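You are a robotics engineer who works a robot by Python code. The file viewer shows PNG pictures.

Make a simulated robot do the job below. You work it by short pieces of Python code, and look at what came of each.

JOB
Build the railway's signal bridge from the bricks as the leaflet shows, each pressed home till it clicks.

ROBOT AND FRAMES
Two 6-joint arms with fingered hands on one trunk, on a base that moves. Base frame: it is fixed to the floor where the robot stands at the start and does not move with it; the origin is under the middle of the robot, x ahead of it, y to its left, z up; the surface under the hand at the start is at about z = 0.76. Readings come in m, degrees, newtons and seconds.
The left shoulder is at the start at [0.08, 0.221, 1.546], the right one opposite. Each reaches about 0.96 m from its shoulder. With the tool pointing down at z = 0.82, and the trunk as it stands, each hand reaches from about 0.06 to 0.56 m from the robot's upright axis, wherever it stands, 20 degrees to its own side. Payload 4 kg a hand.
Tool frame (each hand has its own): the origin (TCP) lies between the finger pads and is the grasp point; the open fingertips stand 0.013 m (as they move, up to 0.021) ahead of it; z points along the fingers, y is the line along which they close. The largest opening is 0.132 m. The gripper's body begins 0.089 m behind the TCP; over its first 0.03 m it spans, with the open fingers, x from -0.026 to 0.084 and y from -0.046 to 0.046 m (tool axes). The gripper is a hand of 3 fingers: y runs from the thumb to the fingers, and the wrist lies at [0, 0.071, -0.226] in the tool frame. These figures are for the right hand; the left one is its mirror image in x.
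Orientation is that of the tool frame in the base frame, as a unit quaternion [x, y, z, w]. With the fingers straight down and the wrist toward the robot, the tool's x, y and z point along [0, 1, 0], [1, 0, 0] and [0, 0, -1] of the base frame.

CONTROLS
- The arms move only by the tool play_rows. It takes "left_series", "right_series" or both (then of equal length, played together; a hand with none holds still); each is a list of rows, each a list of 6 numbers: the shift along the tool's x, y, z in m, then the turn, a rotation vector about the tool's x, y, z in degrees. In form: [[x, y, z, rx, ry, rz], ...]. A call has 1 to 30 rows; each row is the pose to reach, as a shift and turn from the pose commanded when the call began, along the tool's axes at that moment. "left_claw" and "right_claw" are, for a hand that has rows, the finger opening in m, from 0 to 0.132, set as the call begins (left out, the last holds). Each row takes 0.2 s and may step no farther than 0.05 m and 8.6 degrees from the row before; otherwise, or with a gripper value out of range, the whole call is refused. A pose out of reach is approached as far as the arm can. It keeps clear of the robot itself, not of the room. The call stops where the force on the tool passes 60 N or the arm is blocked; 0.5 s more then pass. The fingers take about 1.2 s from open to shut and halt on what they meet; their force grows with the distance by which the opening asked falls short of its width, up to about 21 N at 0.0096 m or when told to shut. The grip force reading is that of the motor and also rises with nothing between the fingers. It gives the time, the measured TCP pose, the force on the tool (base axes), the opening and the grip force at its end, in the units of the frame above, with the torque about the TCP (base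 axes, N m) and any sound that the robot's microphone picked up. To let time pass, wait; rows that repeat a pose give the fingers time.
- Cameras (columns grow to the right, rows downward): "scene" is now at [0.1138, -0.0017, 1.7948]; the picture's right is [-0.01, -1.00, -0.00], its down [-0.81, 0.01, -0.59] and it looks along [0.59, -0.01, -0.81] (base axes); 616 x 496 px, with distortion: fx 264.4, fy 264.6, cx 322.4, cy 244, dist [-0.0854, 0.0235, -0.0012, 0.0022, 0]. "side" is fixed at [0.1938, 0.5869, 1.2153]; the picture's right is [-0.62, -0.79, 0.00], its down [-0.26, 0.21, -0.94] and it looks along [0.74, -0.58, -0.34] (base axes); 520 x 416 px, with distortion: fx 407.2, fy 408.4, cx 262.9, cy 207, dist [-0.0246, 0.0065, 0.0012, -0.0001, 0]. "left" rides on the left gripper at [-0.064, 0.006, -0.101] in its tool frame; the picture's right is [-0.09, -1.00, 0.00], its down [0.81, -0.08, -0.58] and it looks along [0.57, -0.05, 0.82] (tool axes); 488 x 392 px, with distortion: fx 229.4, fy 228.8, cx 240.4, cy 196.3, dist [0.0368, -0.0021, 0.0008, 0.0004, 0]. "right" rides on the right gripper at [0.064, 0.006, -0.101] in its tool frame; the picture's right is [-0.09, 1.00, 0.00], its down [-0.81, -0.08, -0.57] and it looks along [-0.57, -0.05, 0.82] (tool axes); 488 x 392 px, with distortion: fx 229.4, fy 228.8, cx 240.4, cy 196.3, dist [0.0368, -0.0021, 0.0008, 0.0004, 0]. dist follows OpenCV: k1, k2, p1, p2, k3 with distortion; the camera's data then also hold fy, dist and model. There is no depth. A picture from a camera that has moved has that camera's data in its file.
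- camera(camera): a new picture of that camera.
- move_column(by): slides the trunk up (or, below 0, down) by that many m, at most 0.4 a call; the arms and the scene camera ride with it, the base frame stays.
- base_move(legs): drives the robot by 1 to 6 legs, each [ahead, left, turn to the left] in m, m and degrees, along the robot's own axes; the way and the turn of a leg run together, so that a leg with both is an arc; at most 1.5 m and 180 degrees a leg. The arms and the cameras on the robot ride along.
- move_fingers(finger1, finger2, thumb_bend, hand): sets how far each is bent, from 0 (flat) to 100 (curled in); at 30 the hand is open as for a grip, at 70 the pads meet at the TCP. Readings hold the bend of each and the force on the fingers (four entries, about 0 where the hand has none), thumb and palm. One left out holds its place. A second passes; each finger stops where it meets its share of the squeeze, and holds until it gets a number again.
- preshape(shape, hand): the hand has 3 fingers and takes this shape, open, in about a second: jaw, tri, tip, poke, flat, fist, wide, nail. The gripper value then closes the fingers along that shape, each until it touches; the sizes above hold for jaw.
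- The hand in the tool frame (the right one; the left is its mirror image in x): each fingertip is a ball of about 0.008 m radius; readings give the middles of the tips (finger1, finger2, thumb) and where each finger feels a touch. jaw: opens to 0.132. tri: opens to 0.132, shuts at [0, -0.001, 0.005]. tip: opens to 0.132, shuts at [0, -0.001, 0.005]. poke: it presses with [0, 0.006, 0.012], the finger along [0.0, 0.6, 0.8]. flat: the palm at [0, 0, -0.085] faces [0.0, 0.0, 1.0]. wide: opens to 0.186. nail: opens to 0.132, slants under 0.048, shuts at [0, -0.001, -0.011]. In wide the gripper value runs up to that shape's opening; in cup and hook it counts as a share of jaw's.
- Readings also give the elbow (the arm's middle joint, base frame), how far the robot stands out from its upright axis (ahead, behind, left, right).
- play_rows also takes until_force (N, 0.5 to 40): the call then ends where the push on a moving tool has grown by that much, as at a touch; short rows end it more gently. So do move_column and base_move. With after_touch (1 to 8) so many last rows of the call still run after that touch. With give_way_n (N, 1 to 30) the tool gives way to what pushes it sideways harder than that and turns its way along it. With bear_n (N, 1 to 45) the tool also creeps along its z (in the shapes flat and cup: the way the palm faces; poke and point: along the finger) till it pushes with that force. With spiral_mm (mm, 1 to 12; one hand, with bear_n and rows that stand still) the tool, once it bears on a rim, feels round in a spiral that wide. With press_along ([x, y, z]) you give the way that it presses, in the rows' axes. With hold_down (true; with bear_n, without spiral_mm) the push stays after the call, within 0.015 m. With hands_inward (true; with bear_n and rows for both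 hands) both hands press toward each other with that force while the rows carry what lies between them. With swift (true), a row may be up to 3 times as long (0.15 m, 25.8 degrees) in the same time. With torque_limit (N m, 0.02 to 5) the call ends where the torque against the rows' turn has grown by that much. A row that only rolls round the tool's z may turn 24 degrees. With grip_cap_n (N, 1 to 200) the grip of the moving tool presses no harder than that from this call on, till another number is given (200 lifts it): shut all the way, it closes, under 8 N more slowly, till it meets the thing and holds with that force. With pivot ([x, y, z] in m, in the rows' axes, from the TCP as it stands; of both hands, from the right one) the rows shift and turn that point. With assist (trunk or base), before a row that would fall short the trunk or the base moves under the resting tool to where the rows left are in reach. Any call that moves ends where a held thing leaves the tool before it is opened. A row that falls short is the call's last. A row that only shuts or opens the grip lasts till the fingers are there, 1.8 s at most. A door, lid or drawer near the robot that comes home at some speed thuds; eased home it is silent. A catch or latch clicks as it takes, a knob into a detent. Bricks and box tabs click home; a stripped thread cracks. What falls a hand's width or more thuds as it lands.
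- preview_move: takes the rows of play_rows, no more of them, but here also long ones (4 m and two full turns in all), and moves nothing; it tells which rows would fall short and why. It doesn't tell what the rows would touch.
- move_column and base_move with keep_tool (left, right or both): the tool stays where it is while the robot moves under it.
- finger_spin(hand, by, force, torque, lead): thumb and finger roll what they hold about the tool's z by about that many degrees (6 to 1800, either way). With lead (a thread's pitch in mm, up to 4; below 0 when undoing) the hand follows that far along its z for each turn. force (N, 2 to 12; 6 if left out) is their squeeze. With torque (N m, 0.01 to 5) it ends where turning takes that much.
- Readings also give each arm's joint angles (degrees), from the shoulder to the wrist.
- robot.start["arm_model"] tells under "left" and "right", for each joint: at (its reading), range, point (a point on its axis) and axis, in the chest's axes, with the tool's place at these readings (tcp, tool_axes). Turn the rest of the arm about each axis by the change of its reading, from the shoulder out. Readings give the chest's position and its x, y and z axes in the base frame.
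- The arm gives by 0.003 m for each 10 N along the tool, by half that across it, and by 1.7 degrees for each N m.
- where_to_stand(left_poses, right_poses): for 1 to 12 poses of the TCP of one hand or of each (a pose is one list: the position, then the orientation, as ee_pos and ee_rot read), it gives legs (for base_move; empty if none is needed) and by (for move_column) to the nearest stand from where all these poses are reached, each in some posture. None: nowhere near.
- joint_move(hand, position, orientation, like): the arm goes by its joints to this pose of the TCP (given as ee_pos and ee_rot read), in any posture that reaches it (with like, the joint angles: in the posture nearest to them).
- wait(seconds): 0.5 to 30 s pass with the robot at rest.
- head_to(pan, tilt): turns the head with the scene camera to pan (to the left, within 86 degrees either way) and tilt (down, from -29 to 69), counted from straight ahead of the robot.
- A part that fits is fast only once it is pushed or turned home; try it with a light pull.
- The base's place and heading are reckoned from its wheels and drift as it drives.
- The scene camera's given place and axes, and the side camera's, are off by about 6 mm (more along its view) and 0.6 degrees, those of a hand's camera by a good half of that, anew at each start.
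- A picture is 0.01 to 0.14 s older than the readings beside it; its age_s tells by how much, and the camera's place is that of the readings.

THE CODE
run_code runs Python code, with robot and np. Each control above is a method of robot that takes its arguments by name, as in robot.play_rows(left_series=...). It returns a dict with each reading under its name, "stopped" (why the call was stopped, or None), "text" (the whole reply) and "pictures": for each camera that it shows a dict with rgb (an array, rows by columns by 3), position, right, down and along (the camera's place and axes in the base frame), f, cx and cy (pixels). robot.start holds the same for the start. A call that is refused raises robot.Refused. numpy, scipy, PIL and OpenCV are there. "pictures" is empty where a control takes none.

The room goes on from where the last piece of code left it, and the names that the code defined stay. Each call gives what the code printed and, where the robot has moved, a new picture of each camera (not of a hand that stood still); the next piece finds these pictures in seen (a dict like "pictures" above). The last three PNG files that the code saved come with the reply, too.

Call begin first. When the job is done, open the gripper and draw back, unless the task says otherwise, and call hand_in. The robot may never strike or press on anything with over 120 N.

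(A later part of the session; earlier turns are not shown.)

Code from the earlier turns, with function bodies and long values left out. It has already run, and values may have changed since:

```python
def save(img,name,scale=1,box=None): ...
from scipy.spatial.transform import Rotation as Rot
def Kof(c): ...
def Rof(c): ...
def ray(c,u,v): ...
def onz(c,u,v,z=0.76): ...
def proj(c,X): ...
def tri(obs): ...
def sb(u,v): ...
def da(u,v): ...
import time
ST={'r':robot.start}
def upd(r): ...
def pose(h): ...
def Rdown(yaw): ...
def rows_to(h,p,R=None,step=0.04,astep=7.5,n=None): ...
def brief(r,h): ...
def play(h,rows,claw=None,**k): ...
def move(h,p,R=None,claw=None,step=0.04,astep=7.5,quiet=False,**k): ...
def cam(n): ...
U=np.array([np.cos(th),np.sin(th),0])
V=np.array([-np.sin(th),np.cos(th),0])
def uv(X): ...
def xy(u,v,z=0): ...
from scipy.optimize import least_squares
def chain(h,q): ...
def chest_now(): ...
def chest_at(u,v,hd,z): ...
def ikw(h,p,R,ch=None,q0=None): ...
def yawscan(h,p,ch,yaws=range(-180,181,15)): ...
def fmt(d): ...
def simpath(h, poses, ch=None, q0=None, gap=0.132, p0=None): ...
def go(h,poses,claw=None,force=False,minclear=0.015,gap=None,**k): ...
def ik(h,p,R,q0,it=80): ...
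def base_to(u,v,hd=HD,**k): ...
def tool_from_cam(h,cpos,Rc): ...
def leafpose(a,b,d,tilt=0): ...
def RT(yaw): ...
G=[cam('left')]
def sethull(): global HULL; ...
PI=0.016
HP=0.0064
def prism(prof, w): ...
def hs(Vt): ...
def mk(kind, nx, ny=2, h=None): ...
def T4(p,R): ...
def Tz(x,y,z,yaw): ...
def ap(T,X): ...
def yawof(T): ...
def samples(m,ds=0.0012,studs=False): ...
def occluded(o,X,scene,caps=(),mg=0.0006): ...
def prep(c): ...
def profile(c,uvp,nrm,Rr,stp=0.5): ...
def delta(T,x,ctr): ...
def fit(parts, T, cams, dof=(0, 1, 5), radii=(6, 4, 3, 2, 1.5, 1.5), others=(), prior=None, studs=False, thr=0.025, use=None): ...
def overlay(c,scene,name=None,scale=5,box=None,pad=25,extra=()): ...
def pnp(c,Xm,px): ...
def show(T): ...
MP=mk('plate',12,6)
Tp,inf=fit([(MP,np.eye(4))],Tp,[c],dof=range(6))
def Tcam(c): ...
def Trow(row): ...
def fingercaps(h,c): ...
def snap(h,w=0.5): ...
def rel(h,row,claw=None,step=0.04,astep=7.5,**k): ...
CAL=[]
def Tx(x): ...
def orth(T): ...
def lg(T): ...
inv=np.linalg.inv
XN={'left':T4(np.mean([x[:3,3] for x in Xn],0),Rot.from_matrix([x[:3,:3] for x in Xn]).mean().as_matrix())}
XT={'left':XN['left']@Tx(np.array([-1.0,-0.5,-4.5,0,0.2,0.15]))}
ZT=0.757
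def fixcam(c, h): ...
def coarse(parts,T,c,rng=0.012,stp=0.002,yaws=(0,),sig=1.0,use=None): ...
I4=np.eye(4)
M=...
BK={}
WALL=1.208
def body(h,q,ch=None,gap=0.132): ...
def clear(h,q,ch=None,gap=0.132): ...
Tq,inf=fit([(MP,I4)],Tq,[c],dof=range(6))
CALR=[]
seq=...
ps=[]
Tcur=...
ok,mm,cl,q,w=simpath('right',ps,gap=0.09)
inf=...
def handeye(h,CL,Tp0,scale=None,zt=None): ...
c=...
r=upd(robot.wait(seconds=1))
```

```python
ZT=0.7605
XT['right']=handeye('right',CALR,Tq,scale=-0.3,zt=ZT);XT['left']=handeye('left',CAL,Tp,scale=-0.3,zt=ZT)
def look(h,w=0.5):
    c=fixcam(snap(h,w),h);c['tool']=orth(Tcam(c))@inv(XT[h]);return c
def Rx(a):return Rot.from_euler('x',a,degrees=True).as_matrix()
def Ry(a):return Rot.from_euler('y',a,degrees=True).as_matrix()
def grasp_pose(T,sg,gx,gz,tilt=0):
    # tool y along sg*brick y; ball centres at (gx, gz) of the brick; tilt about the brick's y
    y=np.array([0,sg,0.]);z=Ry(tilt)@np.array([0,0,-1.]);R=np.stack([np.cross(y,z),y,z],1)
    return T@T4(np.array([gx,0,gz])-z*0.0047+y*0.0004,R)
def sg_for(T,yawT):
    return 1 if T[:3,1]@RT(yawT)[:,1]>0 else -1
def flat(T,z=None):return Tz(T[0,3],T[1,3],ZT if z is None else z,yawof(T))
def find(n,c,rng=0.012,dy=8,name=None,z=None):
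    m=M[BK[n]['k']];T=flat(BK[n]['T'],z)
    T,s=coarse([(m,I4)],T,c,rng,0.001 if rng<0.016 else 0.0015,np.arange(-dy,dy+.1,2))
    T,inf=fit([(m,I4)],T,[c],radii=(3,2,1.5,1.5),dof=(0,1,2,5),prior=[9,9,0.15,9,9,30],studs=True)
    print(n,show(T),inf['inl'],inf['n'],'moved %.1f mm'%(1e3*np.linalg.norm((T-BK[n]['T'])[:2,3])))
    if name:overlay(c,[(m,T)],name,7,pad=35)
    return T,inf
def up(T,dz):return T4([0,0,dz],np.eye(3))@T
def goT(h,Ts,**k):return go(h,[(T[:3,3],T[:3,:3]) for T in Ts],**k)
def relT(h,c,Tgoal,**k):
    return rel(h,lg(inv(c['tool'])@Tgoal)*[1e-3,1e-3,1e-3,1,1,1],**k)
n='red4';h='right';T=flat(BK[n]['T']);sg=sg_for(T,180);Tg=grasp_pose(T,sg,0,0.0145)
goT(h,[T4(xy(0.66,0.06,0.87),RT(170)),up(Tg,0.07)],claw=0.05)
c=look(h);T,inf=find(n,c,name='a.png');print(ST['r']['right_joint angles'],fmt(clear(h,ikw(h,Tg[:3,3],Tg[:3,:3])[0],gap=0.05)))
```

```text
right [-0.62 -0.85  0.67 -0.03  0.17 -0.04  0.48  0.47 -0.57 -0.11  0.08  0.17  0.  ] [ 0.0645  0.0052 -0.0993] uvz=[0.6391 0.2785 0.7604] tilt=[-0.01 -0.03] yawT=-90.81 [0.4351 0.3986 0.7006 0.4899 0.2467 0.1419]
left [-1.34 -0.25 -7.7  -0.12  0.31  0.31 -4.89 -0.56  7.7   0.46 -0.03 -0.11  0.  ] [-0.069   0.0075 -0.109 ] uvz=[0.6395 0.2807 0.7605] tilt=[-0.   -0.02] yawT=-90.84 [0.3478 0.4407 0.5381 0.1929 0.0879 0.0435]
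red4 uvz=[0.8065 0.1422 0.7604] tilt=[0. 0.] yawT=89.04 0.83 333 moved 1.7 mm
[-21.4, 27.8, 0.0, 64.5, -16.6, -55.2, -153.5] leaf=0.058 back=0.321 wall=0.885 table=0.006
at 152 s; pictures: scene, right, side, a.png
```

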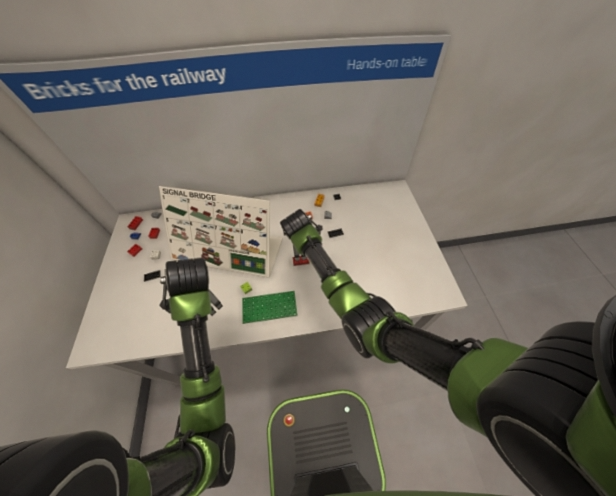

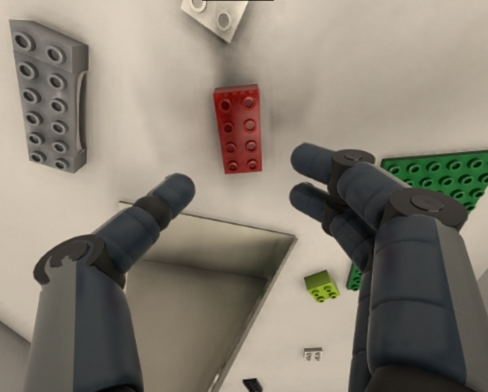

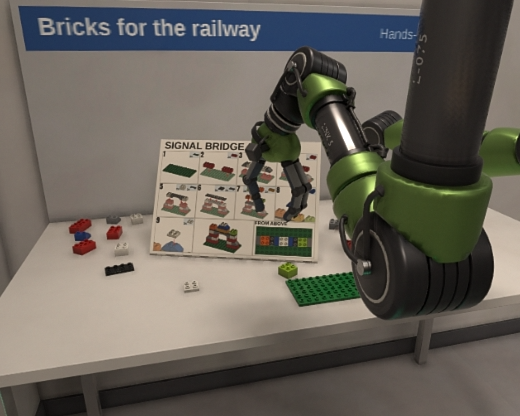

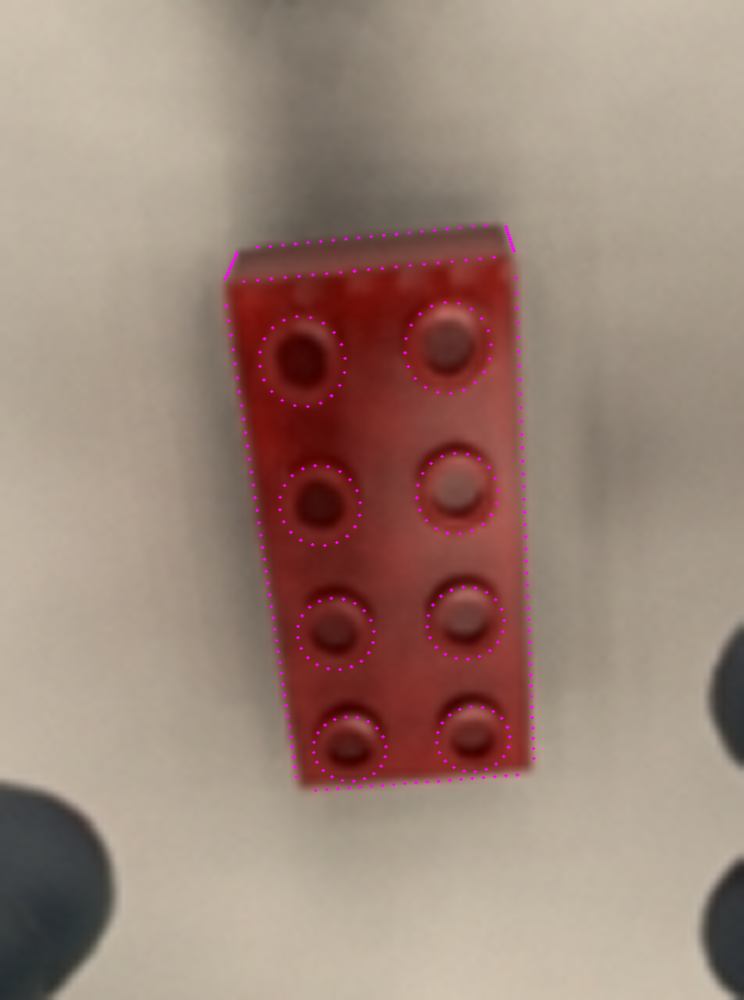

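```python
SH=0.0035
def find(n,c,rng=0.012,dy=8,name=None,z=None):
    m=M[BK[n]['k']];T=flat(BK[n]['T'],z)
    T,s=coarse([(m,I4)],T,c,rng,0.001 if rng<0.016 else 0.0015,np.arange(-dy,dy+.1,2))
    T,inf=fit([(m,I4)],T,[c],radii=(3,2,1.5,1.5),dof=(0,1,2,5),prior=[9,9,0.1,9,9,30])
    print(n,show(T),inf['inl'],inf['n'],'moved %.1f mm'%(1e3*np.linalg.norm((T-BK[n]['T'])[:2,3])))
    if name:overlay(c,[(m,T)],name,7,pad=35)
    return T,inf
def fing(r,h):return f"gap={r[h+'_finger_gap']} gf={r[h+'_gripper_force']} ff={r[h+'_finger forces']} tips={r[h+'_fingertips']} F={r[h+'_ft_force']}"
def tail(r):
    L=r['text'].split('\n');i=[k for k,l in enumerate(L) if l.startswith('head pan')][0]
    return ' | '.join(L[i+1:]+[l for l in L[:i] if 'sound' in l or 'touch' in l])
BK[n]['T']=T;Tg=grasp_pose(T,sg,0,0.0145)
relT(h,c,up(Tg,0.02));c=look(h);T,inf=find(n,c,0.004,2);BK[n]['T']=T;Tg=grasp_pose(T,sg,0,0.0145)
print('corr',lg(inv(c['tool'])@Tg))
relT(h,c,Tg,step=0.008);c=look(h);T,inf=fit([(M['b24'],I4)],T,[c],dof=(0,1,2,5),radii=(3,2,1.5,1.5));print('before',lg(inv(c['tool'])@grasp_pose(T,sg,0,0.0145)),inf)
r=play(h,[[0]*6]*5,0.0);print(fing(r,h),tail(r))
c=look(h);T,inf=fit([(M['b24'],I4)],T,[c],dof=range(6),radii=(4,3,2,1.5,1.5));print('closed',lg(inv(c['tool'])@grasp_pose(T,sg,0,0.0145)),inf)
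TH=inv(c['tool'])@T
rel(h,[0,0,-0.05,0,0,0],step=0.012);c=look(h);T,inf=fit([(M['b24'],I4)],c['tool']@TH,[c],dof=range(6),radii=(4,3,2,1.5,1.5));print('lifted',lg(inv(c['tool'])@grasp_pose(T,sg,0,0.0145)),inf)
TH=inv(c['tool'])@T;overlay(c,[(M['b24'],T)],'a.png',7,pad=35);print(fing(ST['r'],h))
```

```text
red4 uvz=[0.8065 0.1418 0.7604] tilt=[0. 0.] yawT=89.16 0.99 197 moved 0.4 mm
corr [-1.6203 -0.5133 20.5534  0.0468  0.1765  0.0085]
before [ 1.2004 -0.505   1.2582  0.129  -0.0814  0.101 ] {'n': 194, 'nv': 194, 'inl': 0.99, 'med': 0.11, 'd': array([ 0.83, -0.19, -0.04,  0.  ,  0.  , -0.13])}
gap=0.028 gf=20.9 ff=[10.4, 10.7, 0.0, 0.1, 21.0, 0.0] tips=[[0.0126, 0.0215, 0.0049], [-0.0121, 0.022, 0.0051], [-0.0007, -0.0209, 0.0031]] F=[-1.0, 0.4, -0.3] right_touch: [[0.0116, 0.0159, 0.0055], [-0.0118, 0.0161, 0.0051], [-0.0001, -0.0155, 0.0028]]
closed [ 1.1461  1.2998  0.3475  2.4136 -0.5046  0.0282] {'n': 160, 'nv': 160, 'inl': 0.99, 'med': 0.14, 'd': array([ 0.12,  1.28,  0.86, -0.84, -2.03,  0.02])}
lifted [ 1.1366  1.2084  0.3079  2.3578 -0.6204  0.0618] {'n': 159, 'nv': 159, 'inl': 0.99, 'med': 0.13, 'd': array([ 0.09, -0.01,  0.04,  0.13,  0.  , -0.03])}
gap=0.0282 gf=20.8 ff=[10.4, 10.8, 0.0, 0.1, 21.2, 0.0] tips=[[0.0126, 0.0215, 0.0049], [-0.0121, 0.022, 0.0051], [-0.0007, -0.0209, 0.0031]] F=[0.3, -0.3, -0.2]
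at 160 s; pictures: scene, right, side, a.png
```

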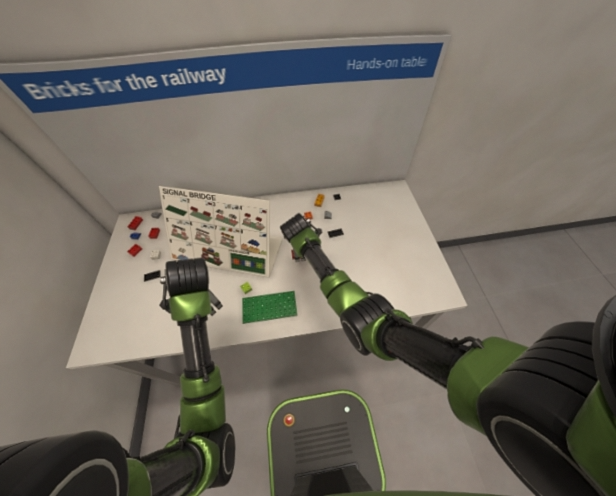

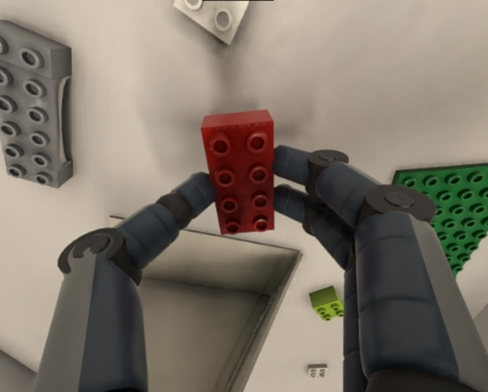

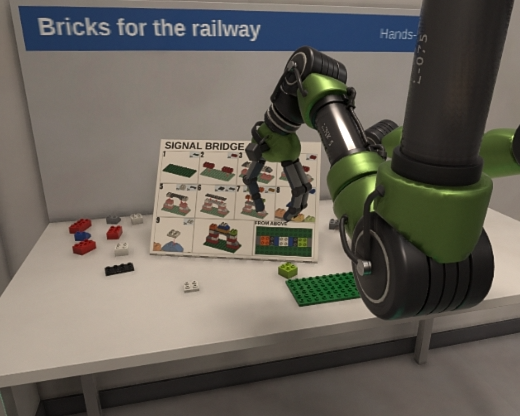

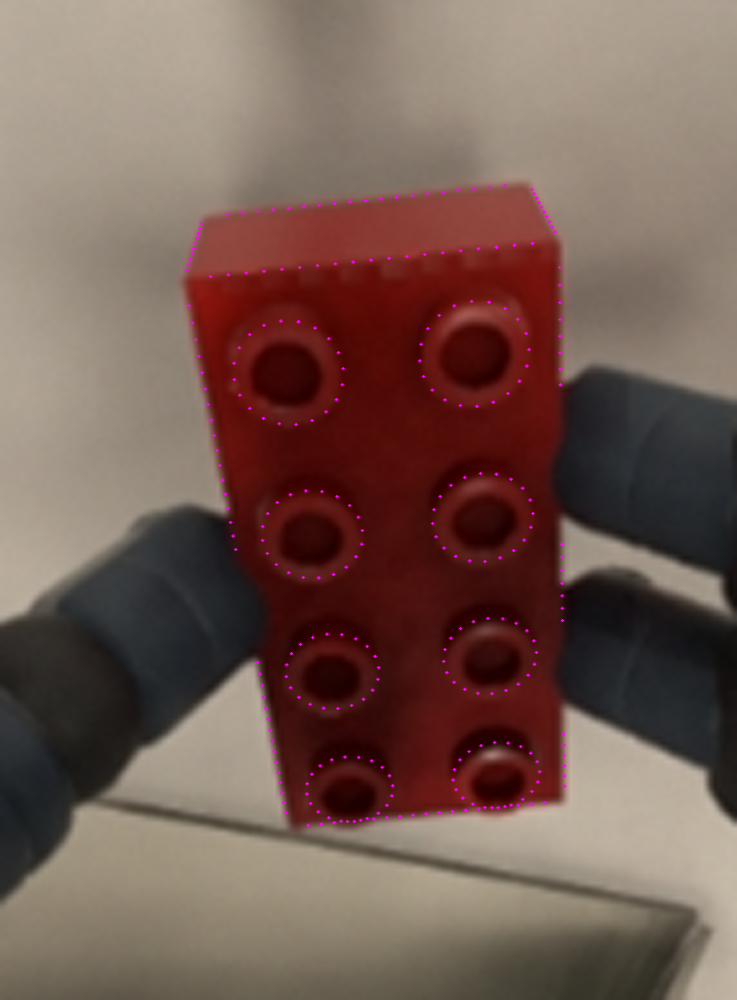

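```python
STR=[(MP,I4)];W={'T':flat(Tq)};HELD={}
HELD['right']=dict(n='red4',m=M['b24'],TH=TH)
def seat(c0,c1,z,rot=0):return Tz(((c0+c1)/2-5.5)*PI,0,z,rot)
def best_seat(h,L,Rt,sym=True):
    # choose the half turn of the seat that keeps the tool near Rt
    opts=[L,L@Tz(0,0,0,180)] if sym else [L]
    return max(opts,key=lambda l:np.trace((W['T']@l@inv(HELD[h]['TH']))[:3,:3].T@Rt))
def measure(h,L,name=None,reloc=0,fitheld=True,pr=True,c=None):
    c=c or look(h);H=HELD[h];Th=c['tool']@H['TH'];Tw=W['T']
    if reloc:
        Tw,s=coarse(STR,flat(Tw),c,reloc,0.0015,np.arange(-2,2.1,0.5))
    Tw,i1=fit(STR,Tw,[c],dof=range(6),radii=(4,3,2,1.5,1.5),others=[(H['m'],Th)],prior=[5,5,2,0.05,0.05,3]);i2={'inl':0,'d':0}
    if fitheld:
        Th,i2=fit([(H['m'],I4)],Th,[c],dof=range(6),radii=(2.5,2,1.5,1.5),others=[(m,Tw@l) for m,l in STR],prior=[1,1,0.3,1,1,1]);H['TH']=inv(c['tool'])@Th
    W['T']=flat(Tw)
    E=inv(Tw@L)@Th;e=lg(E)
    if pr:print('err(seat frame)',e.round(2),'inl',i1['inl'],i1['n'],i2['inl'],'zplate %.4f'%Tw[2,3],'F',ST['r'][h+'_ft_force'])
    if name:overlay(c,[(m,Tw@l) for m,l in STR]+[(H['m'],Th)],name,5,box=(130,30,370,290))
    return c,Tw,Th,e
def servo(h,L,dz,tol=0.3,n=5,name=None,reloc=0):
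    for i in range(n+1):
        c,Tw,Th,e=measure(h,L,name,reloc if i==0 else 0)
        if (np.abs(e[:2]).max()<tol and abs(e[2]-dz*1e3)<1.2 and abs(e[5])<0.35 and np.abs(e[3:5]).max()<0.8) or i==n:break
        goal=Tw@L@Tz(0,0,dz,0)@inv(HELD[h]['TH']);relT(h,c,goal,step=0.01)
    return e
L=best_seat(h,seat(8,11,HP),RT(180))
goal=W['T']@L@Tz(0,0,0.035,0)@inv(HELD[h]['TH'])
goT(h,[T4(xy(0.68,0.13,0.85),RT(180)),goal])
c,Tw,Th,e=measure(h,L,'a.png',reloc=0.006)
e=servo(h,L,0.008,name='b.png')
```

```text
right t=161.3 pos=[0.6715, -0.1546, 0.8524] F=[0.3, -0.2, -1.1] gap=0.0282 gf=20.5 stopped=None err 0.0040 0.4
err(seat frame) [-2.3  -1.29 34.89  0.13  0.49 -0.24] inl 0.83 320 0.9 zplate 0.7600 F [0.4, 0.4, 0.1]
err(seat frame) [-2.55 -1.2  35.16  0.25  0.62 -0.27] inl 0.84 325 0.95 zplate 0.7600 F [0.0, -1.1, 0.1]
err(seat frame) [ 1.04 -0.33  8.08  0.55  0.2   0.23] inl 0.96 372 0.9 zplate 0.7594 F [-0.6, 0.2, -0.7]
err(seat frame) [-0.08 -0.12  7.65 -0.02 -0.34 -0.23] inl 0.98 376 0.94 zplate 0.7606 F [0.3, -0.9, -0.8]
at 166 s; pictures: scene, right, side, a.png, b.png
```

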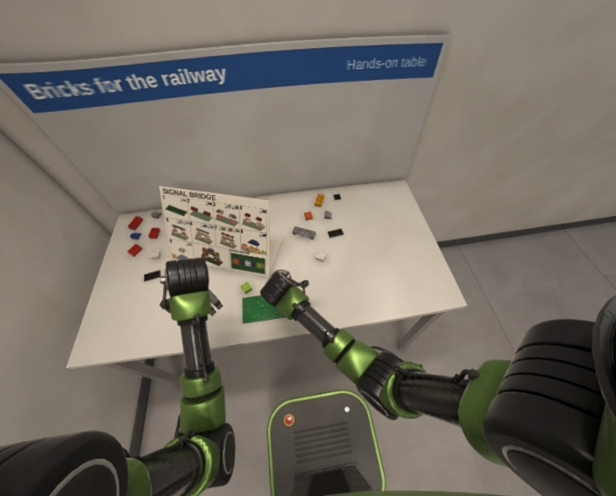

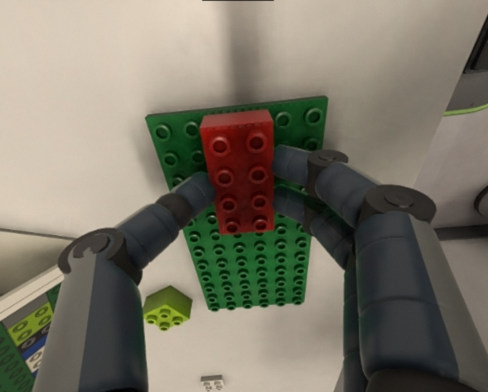

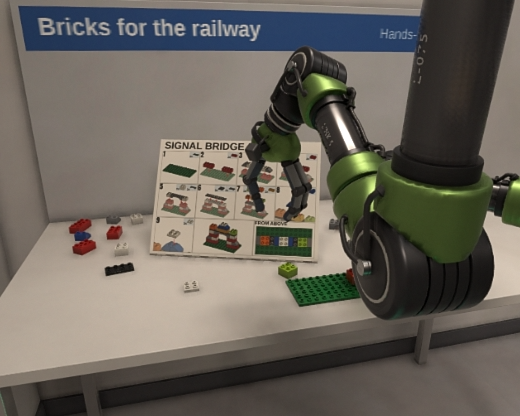

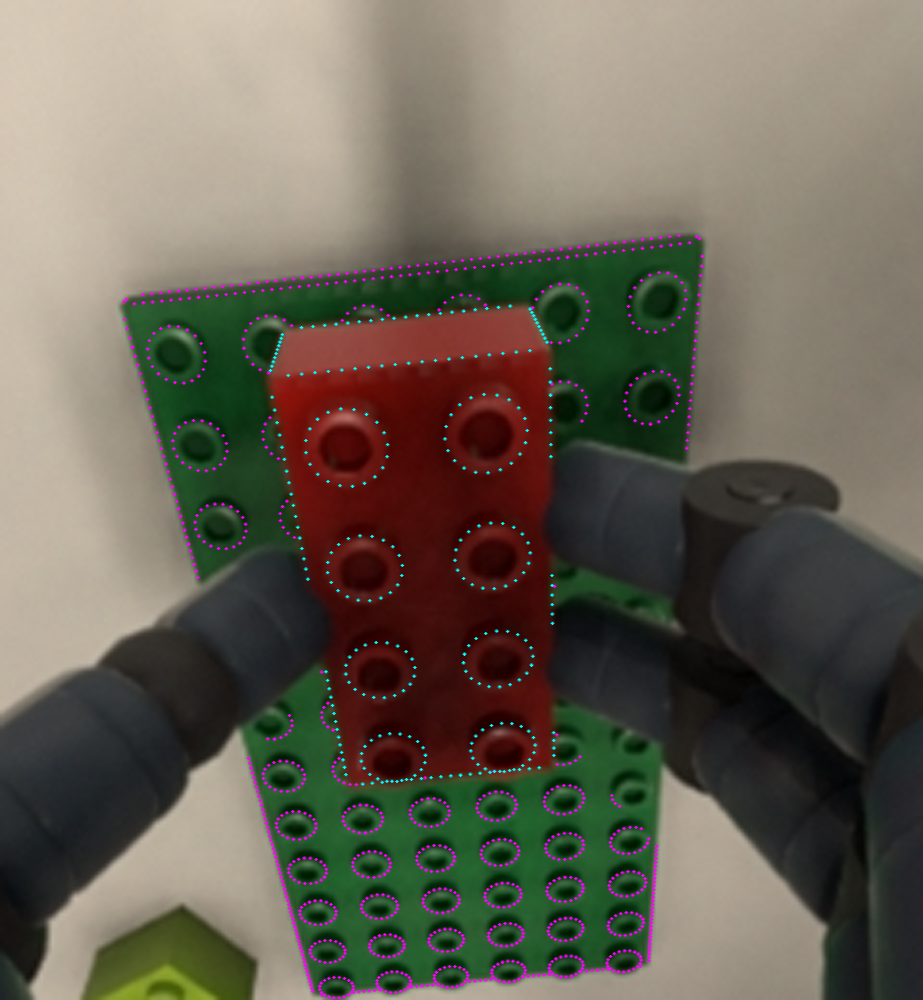

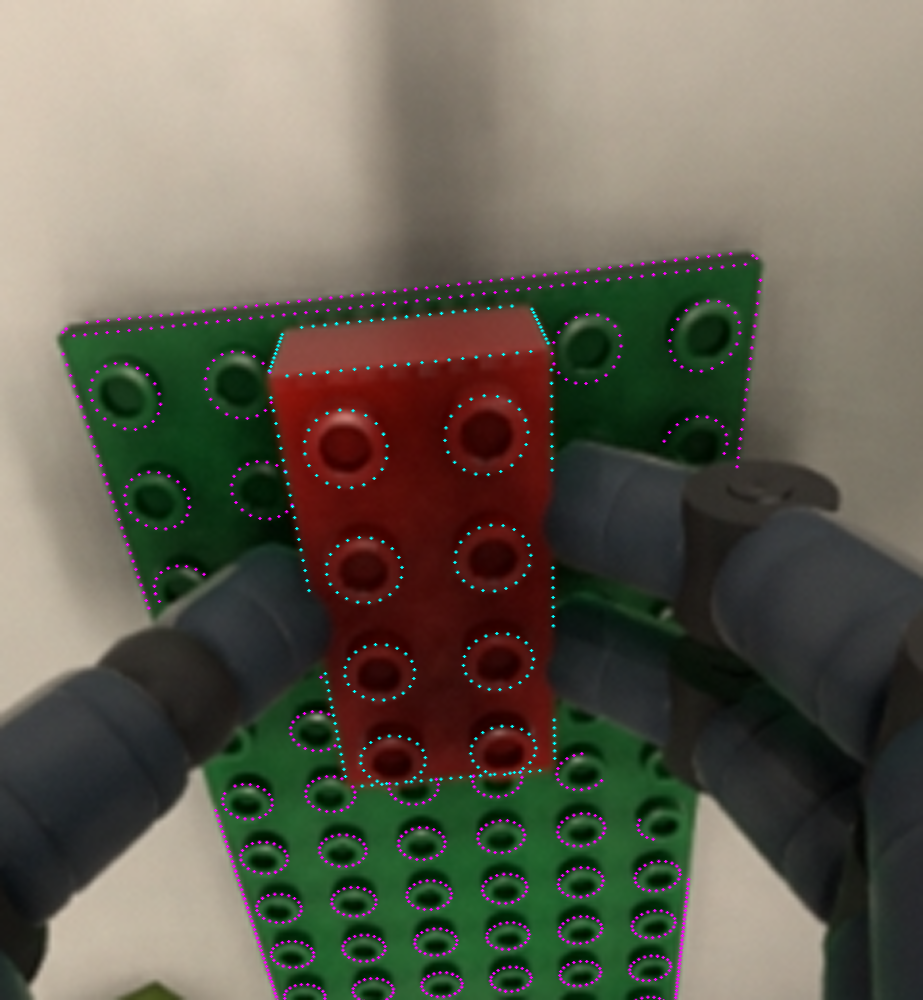

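```python
def downvec(h):return HELD[h]['TH'][:3,:3]@np.array([0,0,-1.])
def stepdown(h,d,lat=(0,0),**k):
    v=HELD[h]['TH'][:3,:3]@np.array([lat[0],lat[1],-d]);return play(h,[np.r_[v/2,0,0,0]]+[np.r_[v,0,0,0]]*3,**k)
for i in range(8):
    r=stepdown(h,0.0015);print(i,r['right_ft_force'],r['right_wrist_torque'],r['right_ee_pos'],tail(r)[:10],[l for l in r['text'].split('\n') if 'click' in l or 'sound' in l])
    c,Tw,Th,e=measure(h,L)
    if r['right_ft_force'][2]>12:break
overlay(c,[(m,Tw@l) for m,l in STR]+[(HELD[h]['m'],Th)],'a.png',5,box=(130,30,370,290));print(r['text'])
```

```text
0 [0.2, 0.3, 0.6] [0.0, 0.0, 0.0] [0.6738, -0.0592, 0.7895] right_touc []
err(seat frame) [-0.   -0.83  6.6   0.07 -0.37 -0.35] inl 0.98 379 0.91 zplate 0.7594 F [0.2, 0.8, 0.5]
1 [0.2, 0.1, 0.1] [0.0, 0.0, -0.04] [0.6735, -0.058, 0.7894] right_touc []
err(seat frame) [ 0.57 -0.64  5.24  0.08  0.18 -0.28] inl 0.97 374 0.95 zplate 0.7603 F [0.2, 1.3, 1.2]
2 [-1.0, -0.6, 3.4] [-0.02, -0.01, 0.04] [0.6733, -0.058, 0.789] right_touc []
err(seat frame) [ 0.53 -0.73  5.11  0.74  0.65 -0.19] inl 0.96 371 0.91 zplate 0.7604 F [-1.3, -0.1, 5.0]
3 [-1.6, 0.3, 8.7] [-0.02, 0.0, -0.01] [0.6732, -0.0576, 0.7889] right_touc []
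err(seat frame) [ 0.58 -0.73  5.05  1.03  0.73 -0.28] inl 0.98 379 0.88 zplate 0.7599 F [-1.3, -1.1, 9.3]
4 [-1.7, -0.3, 10.8] [-0.02, 0.0, -0.01] [0.6735, -0.0595, 0.7879] right_touc []
err(seat frame) [ 0.57 -0.67  4.91  1.03  0.79 -0.23] inl 0.98 379 0.89 zplate 0.7600 F [-2.4, 0.4, 11.1]
5 [-1.5, 1.0, 12.6] [0.0, -0.02, -0.01] [0.6736, -0.0597, 0.7877] right_touc []
err(seat frame) [ 0.6  -0.6   4.89  0.8   0.67 -0.09] inl 0.98 381 0.94 zplate 0.7598 F [-2.0, 0.9, 12.6]
time_s: 173.9
left_ee_pos: [0.7204, 0.1474, 0.9686]
left_ee_rot: [0.8, -0.6, 0.001, 0.002]
left_ft_force: [-0.2, -0.8, -0.3]
left_mean force: [0.32, -0.29, 0.15]
left_wrist_torque: [-0.01, 0.02, 0.0]
left_finger_gap: 0.0504
left_gripper_force: 0.2
left_shape: jaw
left_bend: [55.0, 55.0, 55.0]
left_finger forces: [0.1, 0.0, 0.0, 0.0, 0.1, 0.1]
left_fingertips: [[-0.0116, 0.0331, 0.0053], [0.0119, 0.0321, 0.0058], [-0.0001, -0.034, 0.0039]]
left_joint angles: [-1.1, -3.1, 0.0, 126.6, -25.3, -91.4, -145.9]
left_elbow: [0.3755, 0.2602, 1.0364]
right_ee_pos: [0.6736, -0.0597, 0.7877]
right_ee_rot: [-0.539, 0.842, 0.012, -0.002]
right_ft_force: [-1.5, 1.0, 12.6]
right_mean force: [-1.9, 0.78, 11.5]
right_wrist_torque: [0.0, -0.02, -0.01]
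right_finger_gap: 0.0291
right_gripper_force: 21.5
right_shape: jaw
right_bend: [63.0, 62.0, 62.0]
right_finger forces: [12.4, 12.1, 0.0, 0.0, 21.9, 0.0]
right_fingertips: [[0.0122, 0.021, 0.0037], [-0.0109, 0.0202, 0.0045], [0.0003, -0.0207, 0.0028]]
right_touch: [[0.0118, 0.0161, 0.0032], [-0.0122, 0.0159, 0.0045], [0.0002, -0.0164, 0.0032]]
right_joint angles: [-37.6, 10.4, 0.0, 79.8, -25.9, -60.4, -135.0]
right_elbow: [0.2787, -0.1116, 1.0508]
right joints allow a turn about the tool's z of: [320.0, -20.0]
trunk travel left (down, up): [-0.667, 0.173]
robot x, y, heading: [0.1919, 0.0989, -24.4]
stands out: [0.566, 0.29, 0.331, 0.321]
chest position: [0.1966, 0.1003, 1.4155]
chest axes: [[0.9099, -0.4148, -0.0006], [0.4148, 0.9099, -0.0006], [0.0007, 0.0003, 1.0]]
head pan, tilt: [-9.9, 54.0]
at 174 s; pictures: scene, right, side, a.png
```

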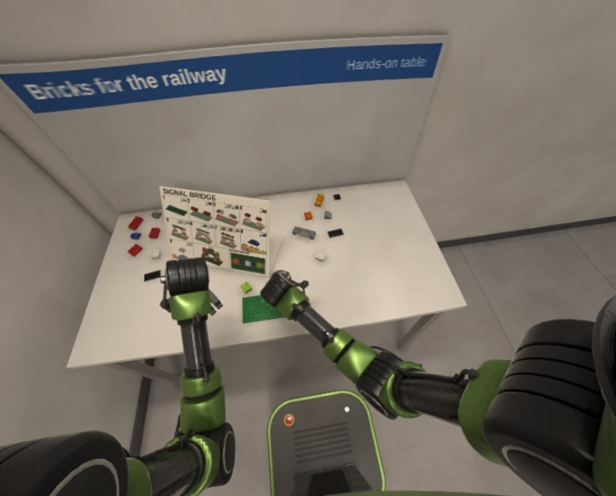

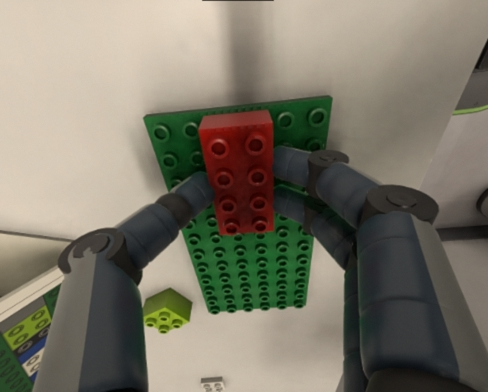

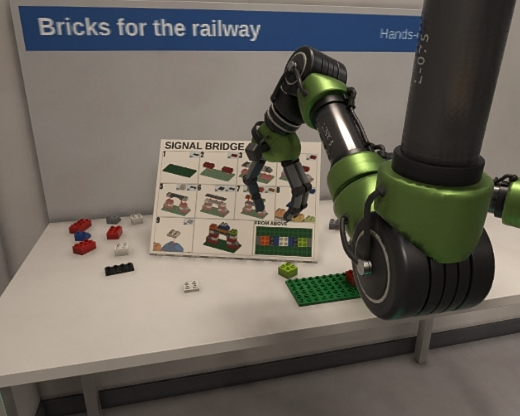

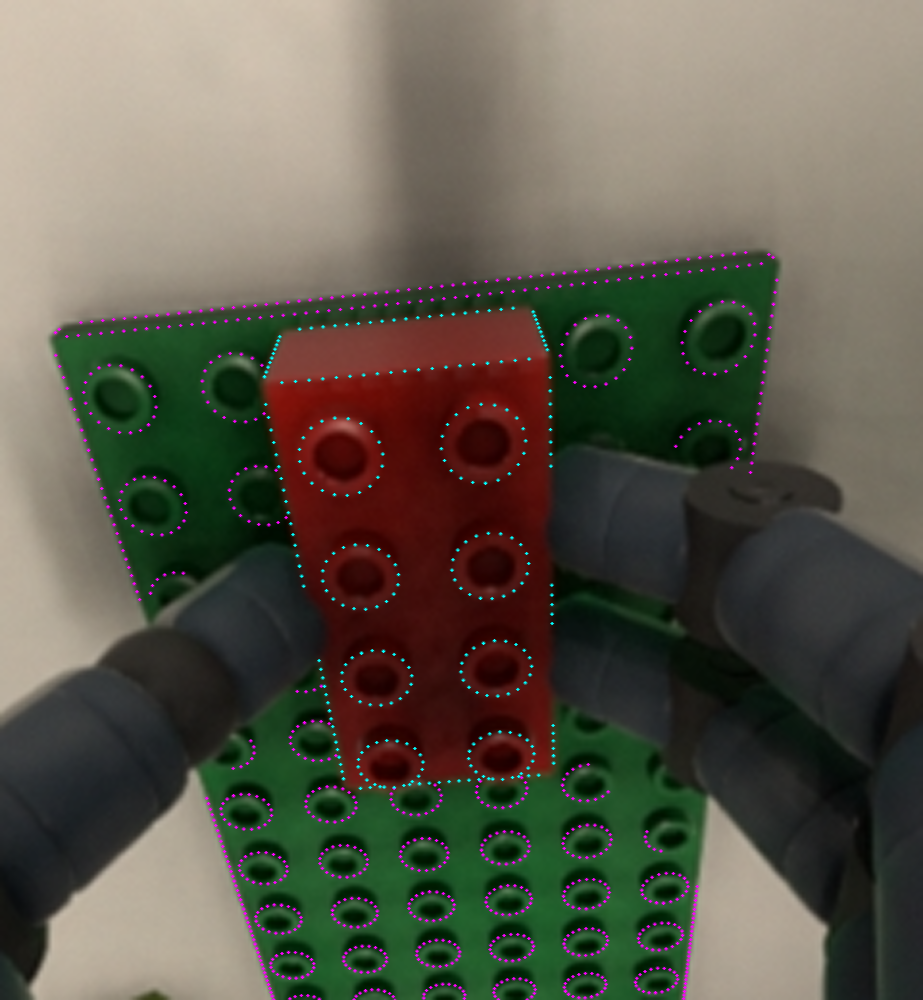

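```python
r=stepdown(h,-0.0055);c,Tw,Th,e=measure(h,L)
def trim(h,L,tol=0.2,n=5,d=0):
    for i in range(n):
        c,Tw,Th,e=measure(h,L)
        if np.abs(e[:2]).max()<tol:break
        stepdown(h,d,-e[:2]*1e-3*0.9)
    return e
e=trim(h,L)
for i in range(8):
    r=stepdown(h,0.001,-e[:2]*0.7e-3);print(i,r['right_mean force'],[l for l in r['text'].split('\n') if 'click' in l or 'sound' in l])
    c,Tw,Th,e=measure(h,L)
    if r['right_mean force'][2]>9:break
```

```text
err(seat frame) [-0.57 -0.02  5.51  1.69  0.56  0.  ] inl 0.95 370 0.93 zplate 0.7598 F [-0.7, 1.1, 0.7]
err(seat frame) [-0.47  0.04  5.68  1.88  0.62  0.07] inl 0.96 373 0.94 zplate 0.7597 F [0.3, -0.6, -0.2]
err(seat frame) [1.13 0.09 4.97 1.85 0.69 0.12] inl 0.76 328 0.95 zplate 0.7605 F [-0.2, -0.4, 0.5]
err(seat frame) [-0.51  0.04  4.95  1.76  0.51  0.12] inl 0.94 373 0.95 zplate 0.7608 F [1.5, 0.4, 2.4]
err(seat frame) [-0.49  0.04  4.93  1.79  0.55  0.02] inl 0.94 370 0.94 zplate 0.7602 F [-0.6, -0.8, 2.9]
err(seat frame) [-0.51  0.09  4.91  1.62  0.51  0.08] inl 0.94 373 0.94 zplate 0.7602 F [-0.2, -0.1, 2.6]
0 [-0.1, -0.84, 2.47] []
err(seat frame) [1.12 0.07 4.8  1.58 0.56 0.14] inl 0.77 325 0.95 zplate 0.7603 F [-0.8, -1.2, 1.9]
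1 [-1.24, 0.88, 4.1] []
err(seat frame) [1.13 0.07 4.69 1.55 0.57 0.14] inl 0.78 338 0.94 zplate 0.7603 F [-1.0, 2.1, 3.3]
2 [-0.55, 1.53, 6.19] []
err(seat frame) [-0.48  0.09  4.53  1.29  0.37  0.13] inl 0.93 379 0.94 zplate 0.7600 F [-0.8, 1.4, 5.6]
3 [-0.34, 1.59, 6.97] []
err(seat frame) [-0.45  0.08  4.45  1.17  0.37  0.09] inl 0.93 375 0.94 zplate 0.7600 F [0.1, 1.9, 7.4]
4 [-1.04, 0.47, 8.61] []
err(seat frame) [-0.48  0.02  4.41  1.05  0.43  0.06] inl 0.93 377 0.96 zplate 0.7600 F [-1.9, 0.1, 7.7]
5 [-2.28, -0.78, 12.22] []
err(seat frame) [-0.45  0.1   4.23  1.05  0.67  0.13] inl 0.93 375 0.95 zplate 0.7598 F [-3.9, -0.3, 12.6]
at 191 s; pictures: scene, side
```

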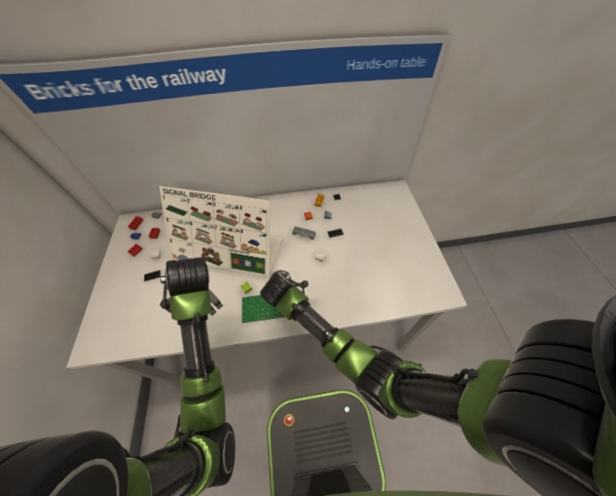

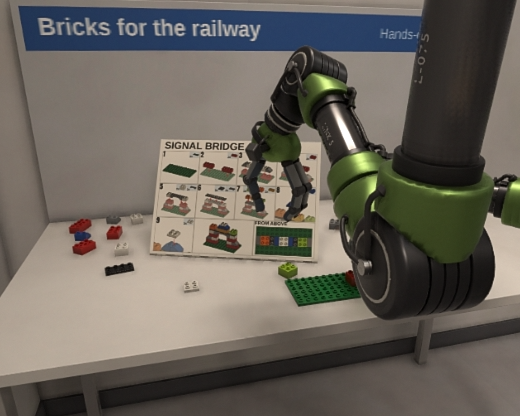

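```python
def snd(r):return [l for l in r['text'].split('\n') if not any(l.startswith(s) for s in('left_','right_','time_s','trunk','robot x','stands','chest','head pan','right joints','left joints'))]
r=play(h,[[0]*6]*15,bear_n=25,press_along=list(map(float,downvec(h))));print(snd(r),r['right_mean force'],fing(r,h))
c,Tw,Th,e=measure(h,L,'a.png')
```

```text
[] [-2.88, -1.07, 22.88] gap=0.0303 gf=20.9 ff=[13.0, 13.3, 0.0, 0.1, 25.5, 0.1] tips=[[0.0119, 0.0219, 0.0037], [-0.0119, 0.0219, 0.0043], [0.0005, -0.0199, 0.0028]] F=[-2.8, -0.7, 25.5]
err(seat frame) [ 2.13 -0.15  0.78  0.72  0.45  0.34] inl 0.78 335 0.55 zplate 0.7605 F [-4.2, -1.0, 23.4]
at 195 s; pictures: scene, right, side, a.png
```

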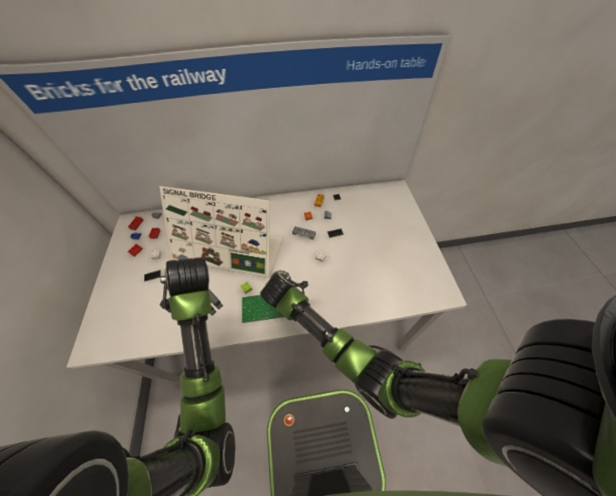

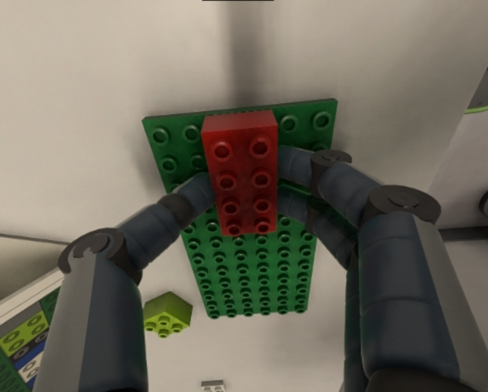

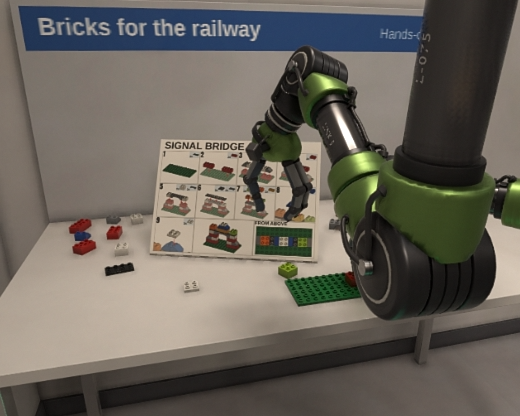

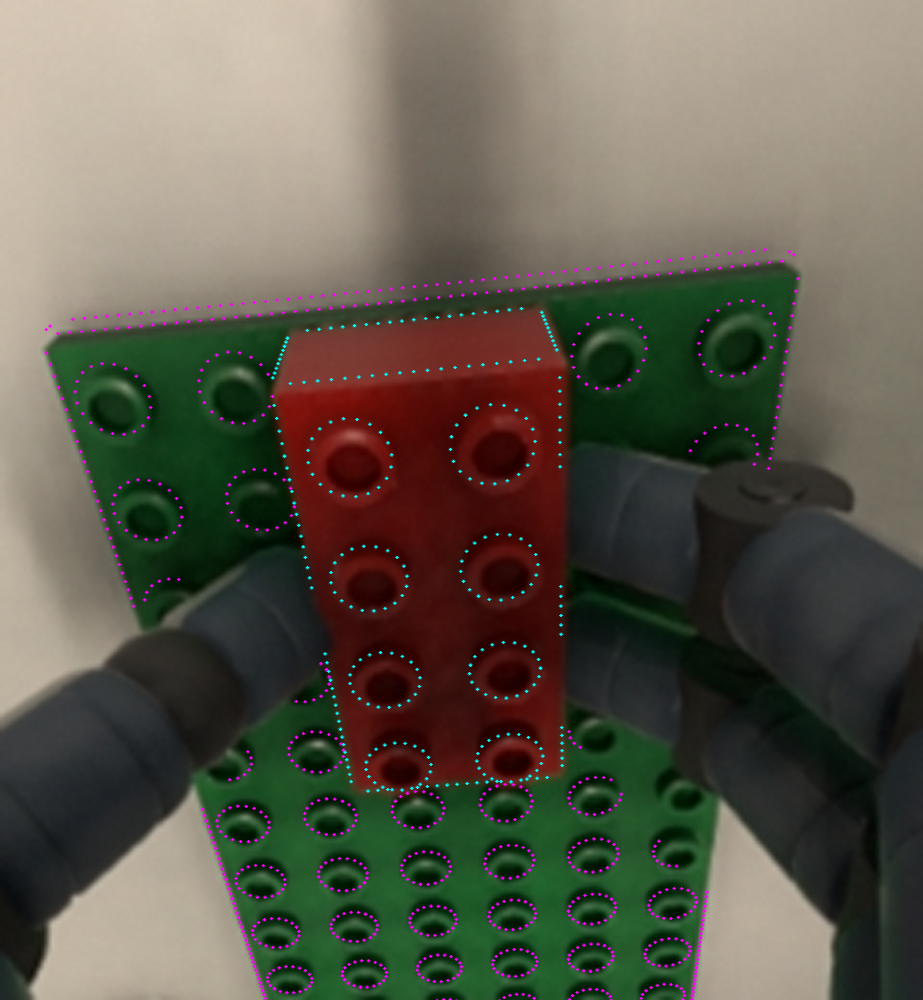

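```python
def score(parts,T,c,others=(),use=None):
    Xs=[];Ts=[]
    for i,(m,L) in enumerate(parts):
        if use is not None and i not in use:continue
        X,Tn,kd=samples(m);Xs.append(ap(T@L,X));Ts.append(Tn@(T@L)[:3,:3].T)
    X=np.vstack(Xs);Tn=np.vstack(Ts);o=np.array(c['position'])
    v=~occluded(o,X,[(m,T@L) for m,L in parts]+list(others),c.get('caps',()));u=proj(c,X);tg=proj(c,X+Tn*5e-4)-u;ln=np.linalg.norm(tg,axis=1);H,W_=c['rgb'].shape[:2]
    v&=(u[:,0]>5)&(u[:,0]<W_-6)&(u[:,1]>6)&(u[:,1]<H-6)&(ln>0.08)&((X-o)@c['along']>0.02)
    tg=tg[v]/ln[v,None];s,g=profile(c,u[v],np.stack([tg[:,1],-tg[:,0]],1),0)
    return np.sqrt(g[:,len(s)//2]).mean()
def mfit(parts,T,c,offs,others=(),use=None,**k):
    out=[]
    for o in offs:
        T0=T4(T[:3,:3]@np.array(o)*1e-3,np.eye(3))@T
        try:T1,inf=fit(parts,T0,[c],others=others,use=use,**k)
        except Exception as ex:continue
        inf['sc']=round(score(parts,T1,c,others,use),4);out.append((inf['sc'],T1,inf))
    out.sort(key=lambda a:-a[0]);return out[0][1],out[0][2]
OF5=[(0,0,0),(1.5,0,0),(-1.5,0,0),(0,1.2,0),(0,-1.2,0)]
OFH=[(0,0,0),(0,0,2),(1.2,0,1),(-1.2,0,1),(0,1,1),(0,-1,1)]
def measure(h,L,name=None,reloc=0,fitheld=True,pr=True,c=None):
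    c=c or look(h);H=HELD[h];Th=c['tool']@H['TH'];Tw=W['T']
    if reloc:
        Tw,s=coarse(STR,flat(Tw),c,reloc,0.0015,np.arange(-2,2.1,0.5))
    Tw,i1=mfit(STR,Tw,c,OF5,dof=range(6),radii=(3,2,1.5,1.2),others=[(H['m'],Th)],prior=[5,5,2,0.05,0.05,3]);i2={'inl':0,'d':0}
    if fitheld:
        Th,i2=mfit([(H['m'],I4)],Th,c,OFH if fitheld==2 else OFH[:1],dof=range(6),radii=(3,2,1.5,1.2),others=[(m,Tw@l) for m,l in STR],prior=[3,3,2,2,2,2] if fitheld==2 else [1,1,0.5,1,1,1]);H['TH']=inv(c['tool'])@Th
    W['T']=flat(Tw)
    E=inv(Tw@L)@Th;e=lg(E)
    if pr:print('err',e.round(2),'inl',i1['inl'],i1['n'],i2['inl'],'zpl %.4f'%Tw[2,3],'F',ST['r'].get(h+'_mean force',ST['r'][h+'_ft_force']))
    if name:overlay(c,[(m,Tw@l) for m,l in STR]+[(H['m'],Th)],name,5,box=(130,30,370,290))
    return c,Tw,Th,e
t0=time.time();c,Tw,Th,e=measure(h,L,'a.png',fitheld=2,c=c);print(time.time()-t0,lg(inv(c['tool'])@grasp_pose(Th,sg,0,0.0145)))
# stud geometry from the lime picture
cl=CAL[0];m=M['b22'];Tl,inf=fit([(m,I4)],BK['lime']['T'],[cl],radii=(3,2,1.5,1.5),dof=(0,1,2,5))
def ringscore(c,T,m,r,hh):
    t=np.linspace(0,2*np.pi,40,endpoint=False);X=np.vstack([s+np.c_[r*np.cos(t),r*np.sin(t),hh+0*t] for s in m['st']]);Tn=np.tile(np.c_[-np.sin(t),np.cos(t),0*t],(len(m['st']),1))
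    X=ap(T,X);u=proj(c,X);tg=proj(c,X+Tn@T[:3,:3].T*5e-4)-u;tg/=np.linalg.norm(tg,axis=1)[:,None];s,g=profile(c,u,np.stack([tg[:,1],-tg[:,0]],1),0);return g[:,len(s)//2].mean()
for r_ in (2.4,2.7,3.0,3.3,4.4,4.7,5.0):print(r_,np.array([ringscore(cl,Tl,m,r_*1e-3,hh*1e-3) for hh in(2.5,3,3.5,4,4.5,5)]).round(3))
```

```text
err [-0.5   0.07  2.9   0.24  2.97  0.04] inl 0.92 363 0.93 zpl 0.7604 F [-3.83, -0.91, 24.96]
2.1653976440429688 [ 1.5084  2.1093 -4.6145  0.9213  3.486   0.0604]
2.4 [0.17  0.142 0.129 0.142 0.166 0.193]
2.7 [0.119 0.168 0.224 0.262 0.271 0.242]
3.0 [0.12  0.181 0.264 0.316 0.303 0.231]
3.3 [0.183 0.189 0.231 0.249 0.218 0.168]
4.4 [0.158 0.169 0.173 0.156 0.109 0.068]
4.7 [0.083 0.093 0.126 0.153 0.148 0.111]
5.0 [0.059 0.057 0.075 0.108 0.137 0.14 ]
at 195 s; pictures: a.png
```

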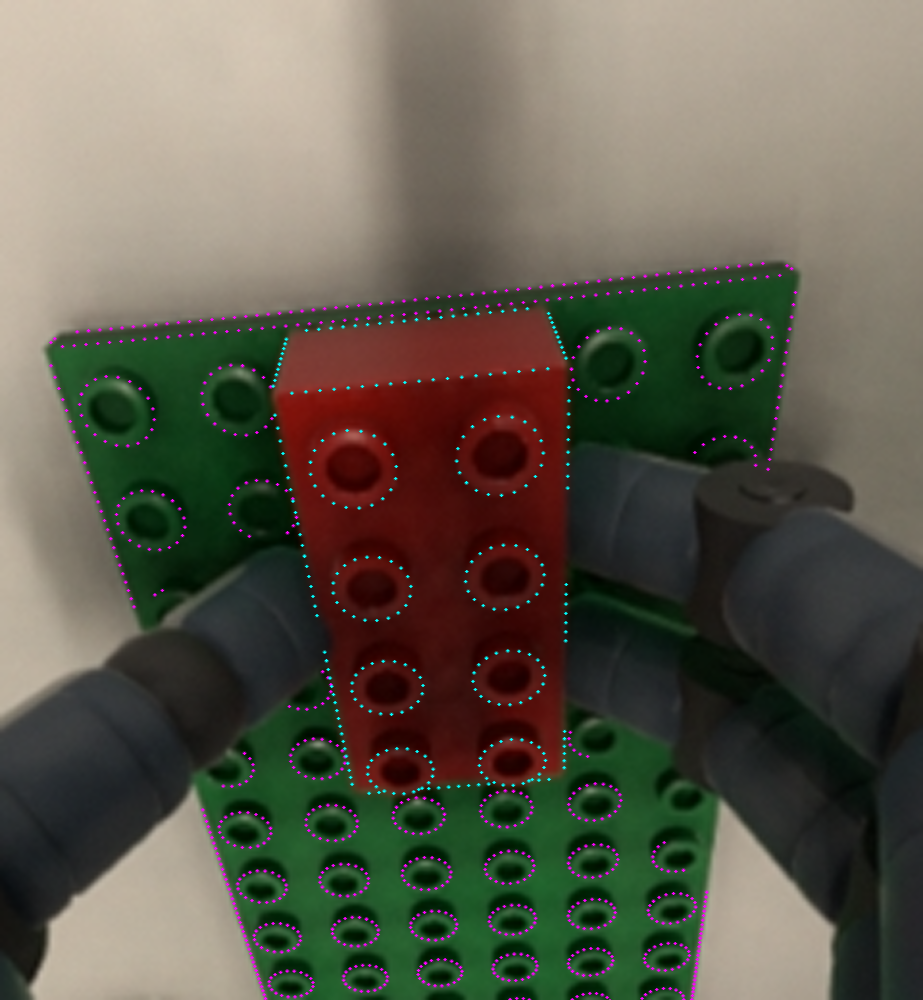

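```python
SH=0.0043
r=stepdown(h,-0.006);print(r['right_mean force'])
c,Tw,Th,e=measure(h,L,fitheld=2)
r=play(h,[[0]*6]*4,0.045);print(snd(r),r['right_mean force'])
rel(h,[0,0,-0.03,0,0,0],step=0.01)
def inspect(h,m,L,E0=None,name=None,c=None,pr=True,Sx=None):
    # pose of a released piece against its seat
    c=c or look(h);S_=Sx or STR;Tb=W['T']@L@(I4 if E0 is None else E0)
    Tw,i1=mfit(S_,W['T'],c,OF5,dof=range(6),radii=(3,2,1.5,1.2),others=[(m,Tb)],prior=[5,5,2,0.05,0.05,3]);W['T']=flat(Tw)
    Tb=Tw@L@(I4 if E0 is None else E0)
    Tb,i2=mfit([(m,I4)],Tb,c,[(0,0,0),(0,0,2),(0,0,-2),(0,0,4)],dof=range(6),radii=(3,2,1.5,1.2),others=[(a,Tw@l) for a,l in S_],prior=[1,1,3,2,2,1])
    E=inv(Tw@L)@Tb
    if pr:print('seat err',lg(E).round(2),'inl',i1['inl'],i2['inl'],i2['n'])
    if name:overlay(c,[(a,Tw@l) for a,l in S_]+[(m,Tb)],name,5,box=(130,30,370,290))
    return c,Tw,E
c,Tw,E=inspect(h,M['b24'],L,Tx(e),'a.png')
```

```text
[-1.28, -0.54, 14.89]
err [-0.57 -0.02  2.9   0.09  2.98  0.02] inl 0.91 364 0.91 zpl 0.7605 F [-1.23, -0.3, 14.22]
[] [0.13, -0.02, 0.05]
seat err [-0.73  0.02  3.32  0.2   3.22 -0.12] inl 0.9 0.97 190
at 201 s; pictures: scene, right, side, a.png
```

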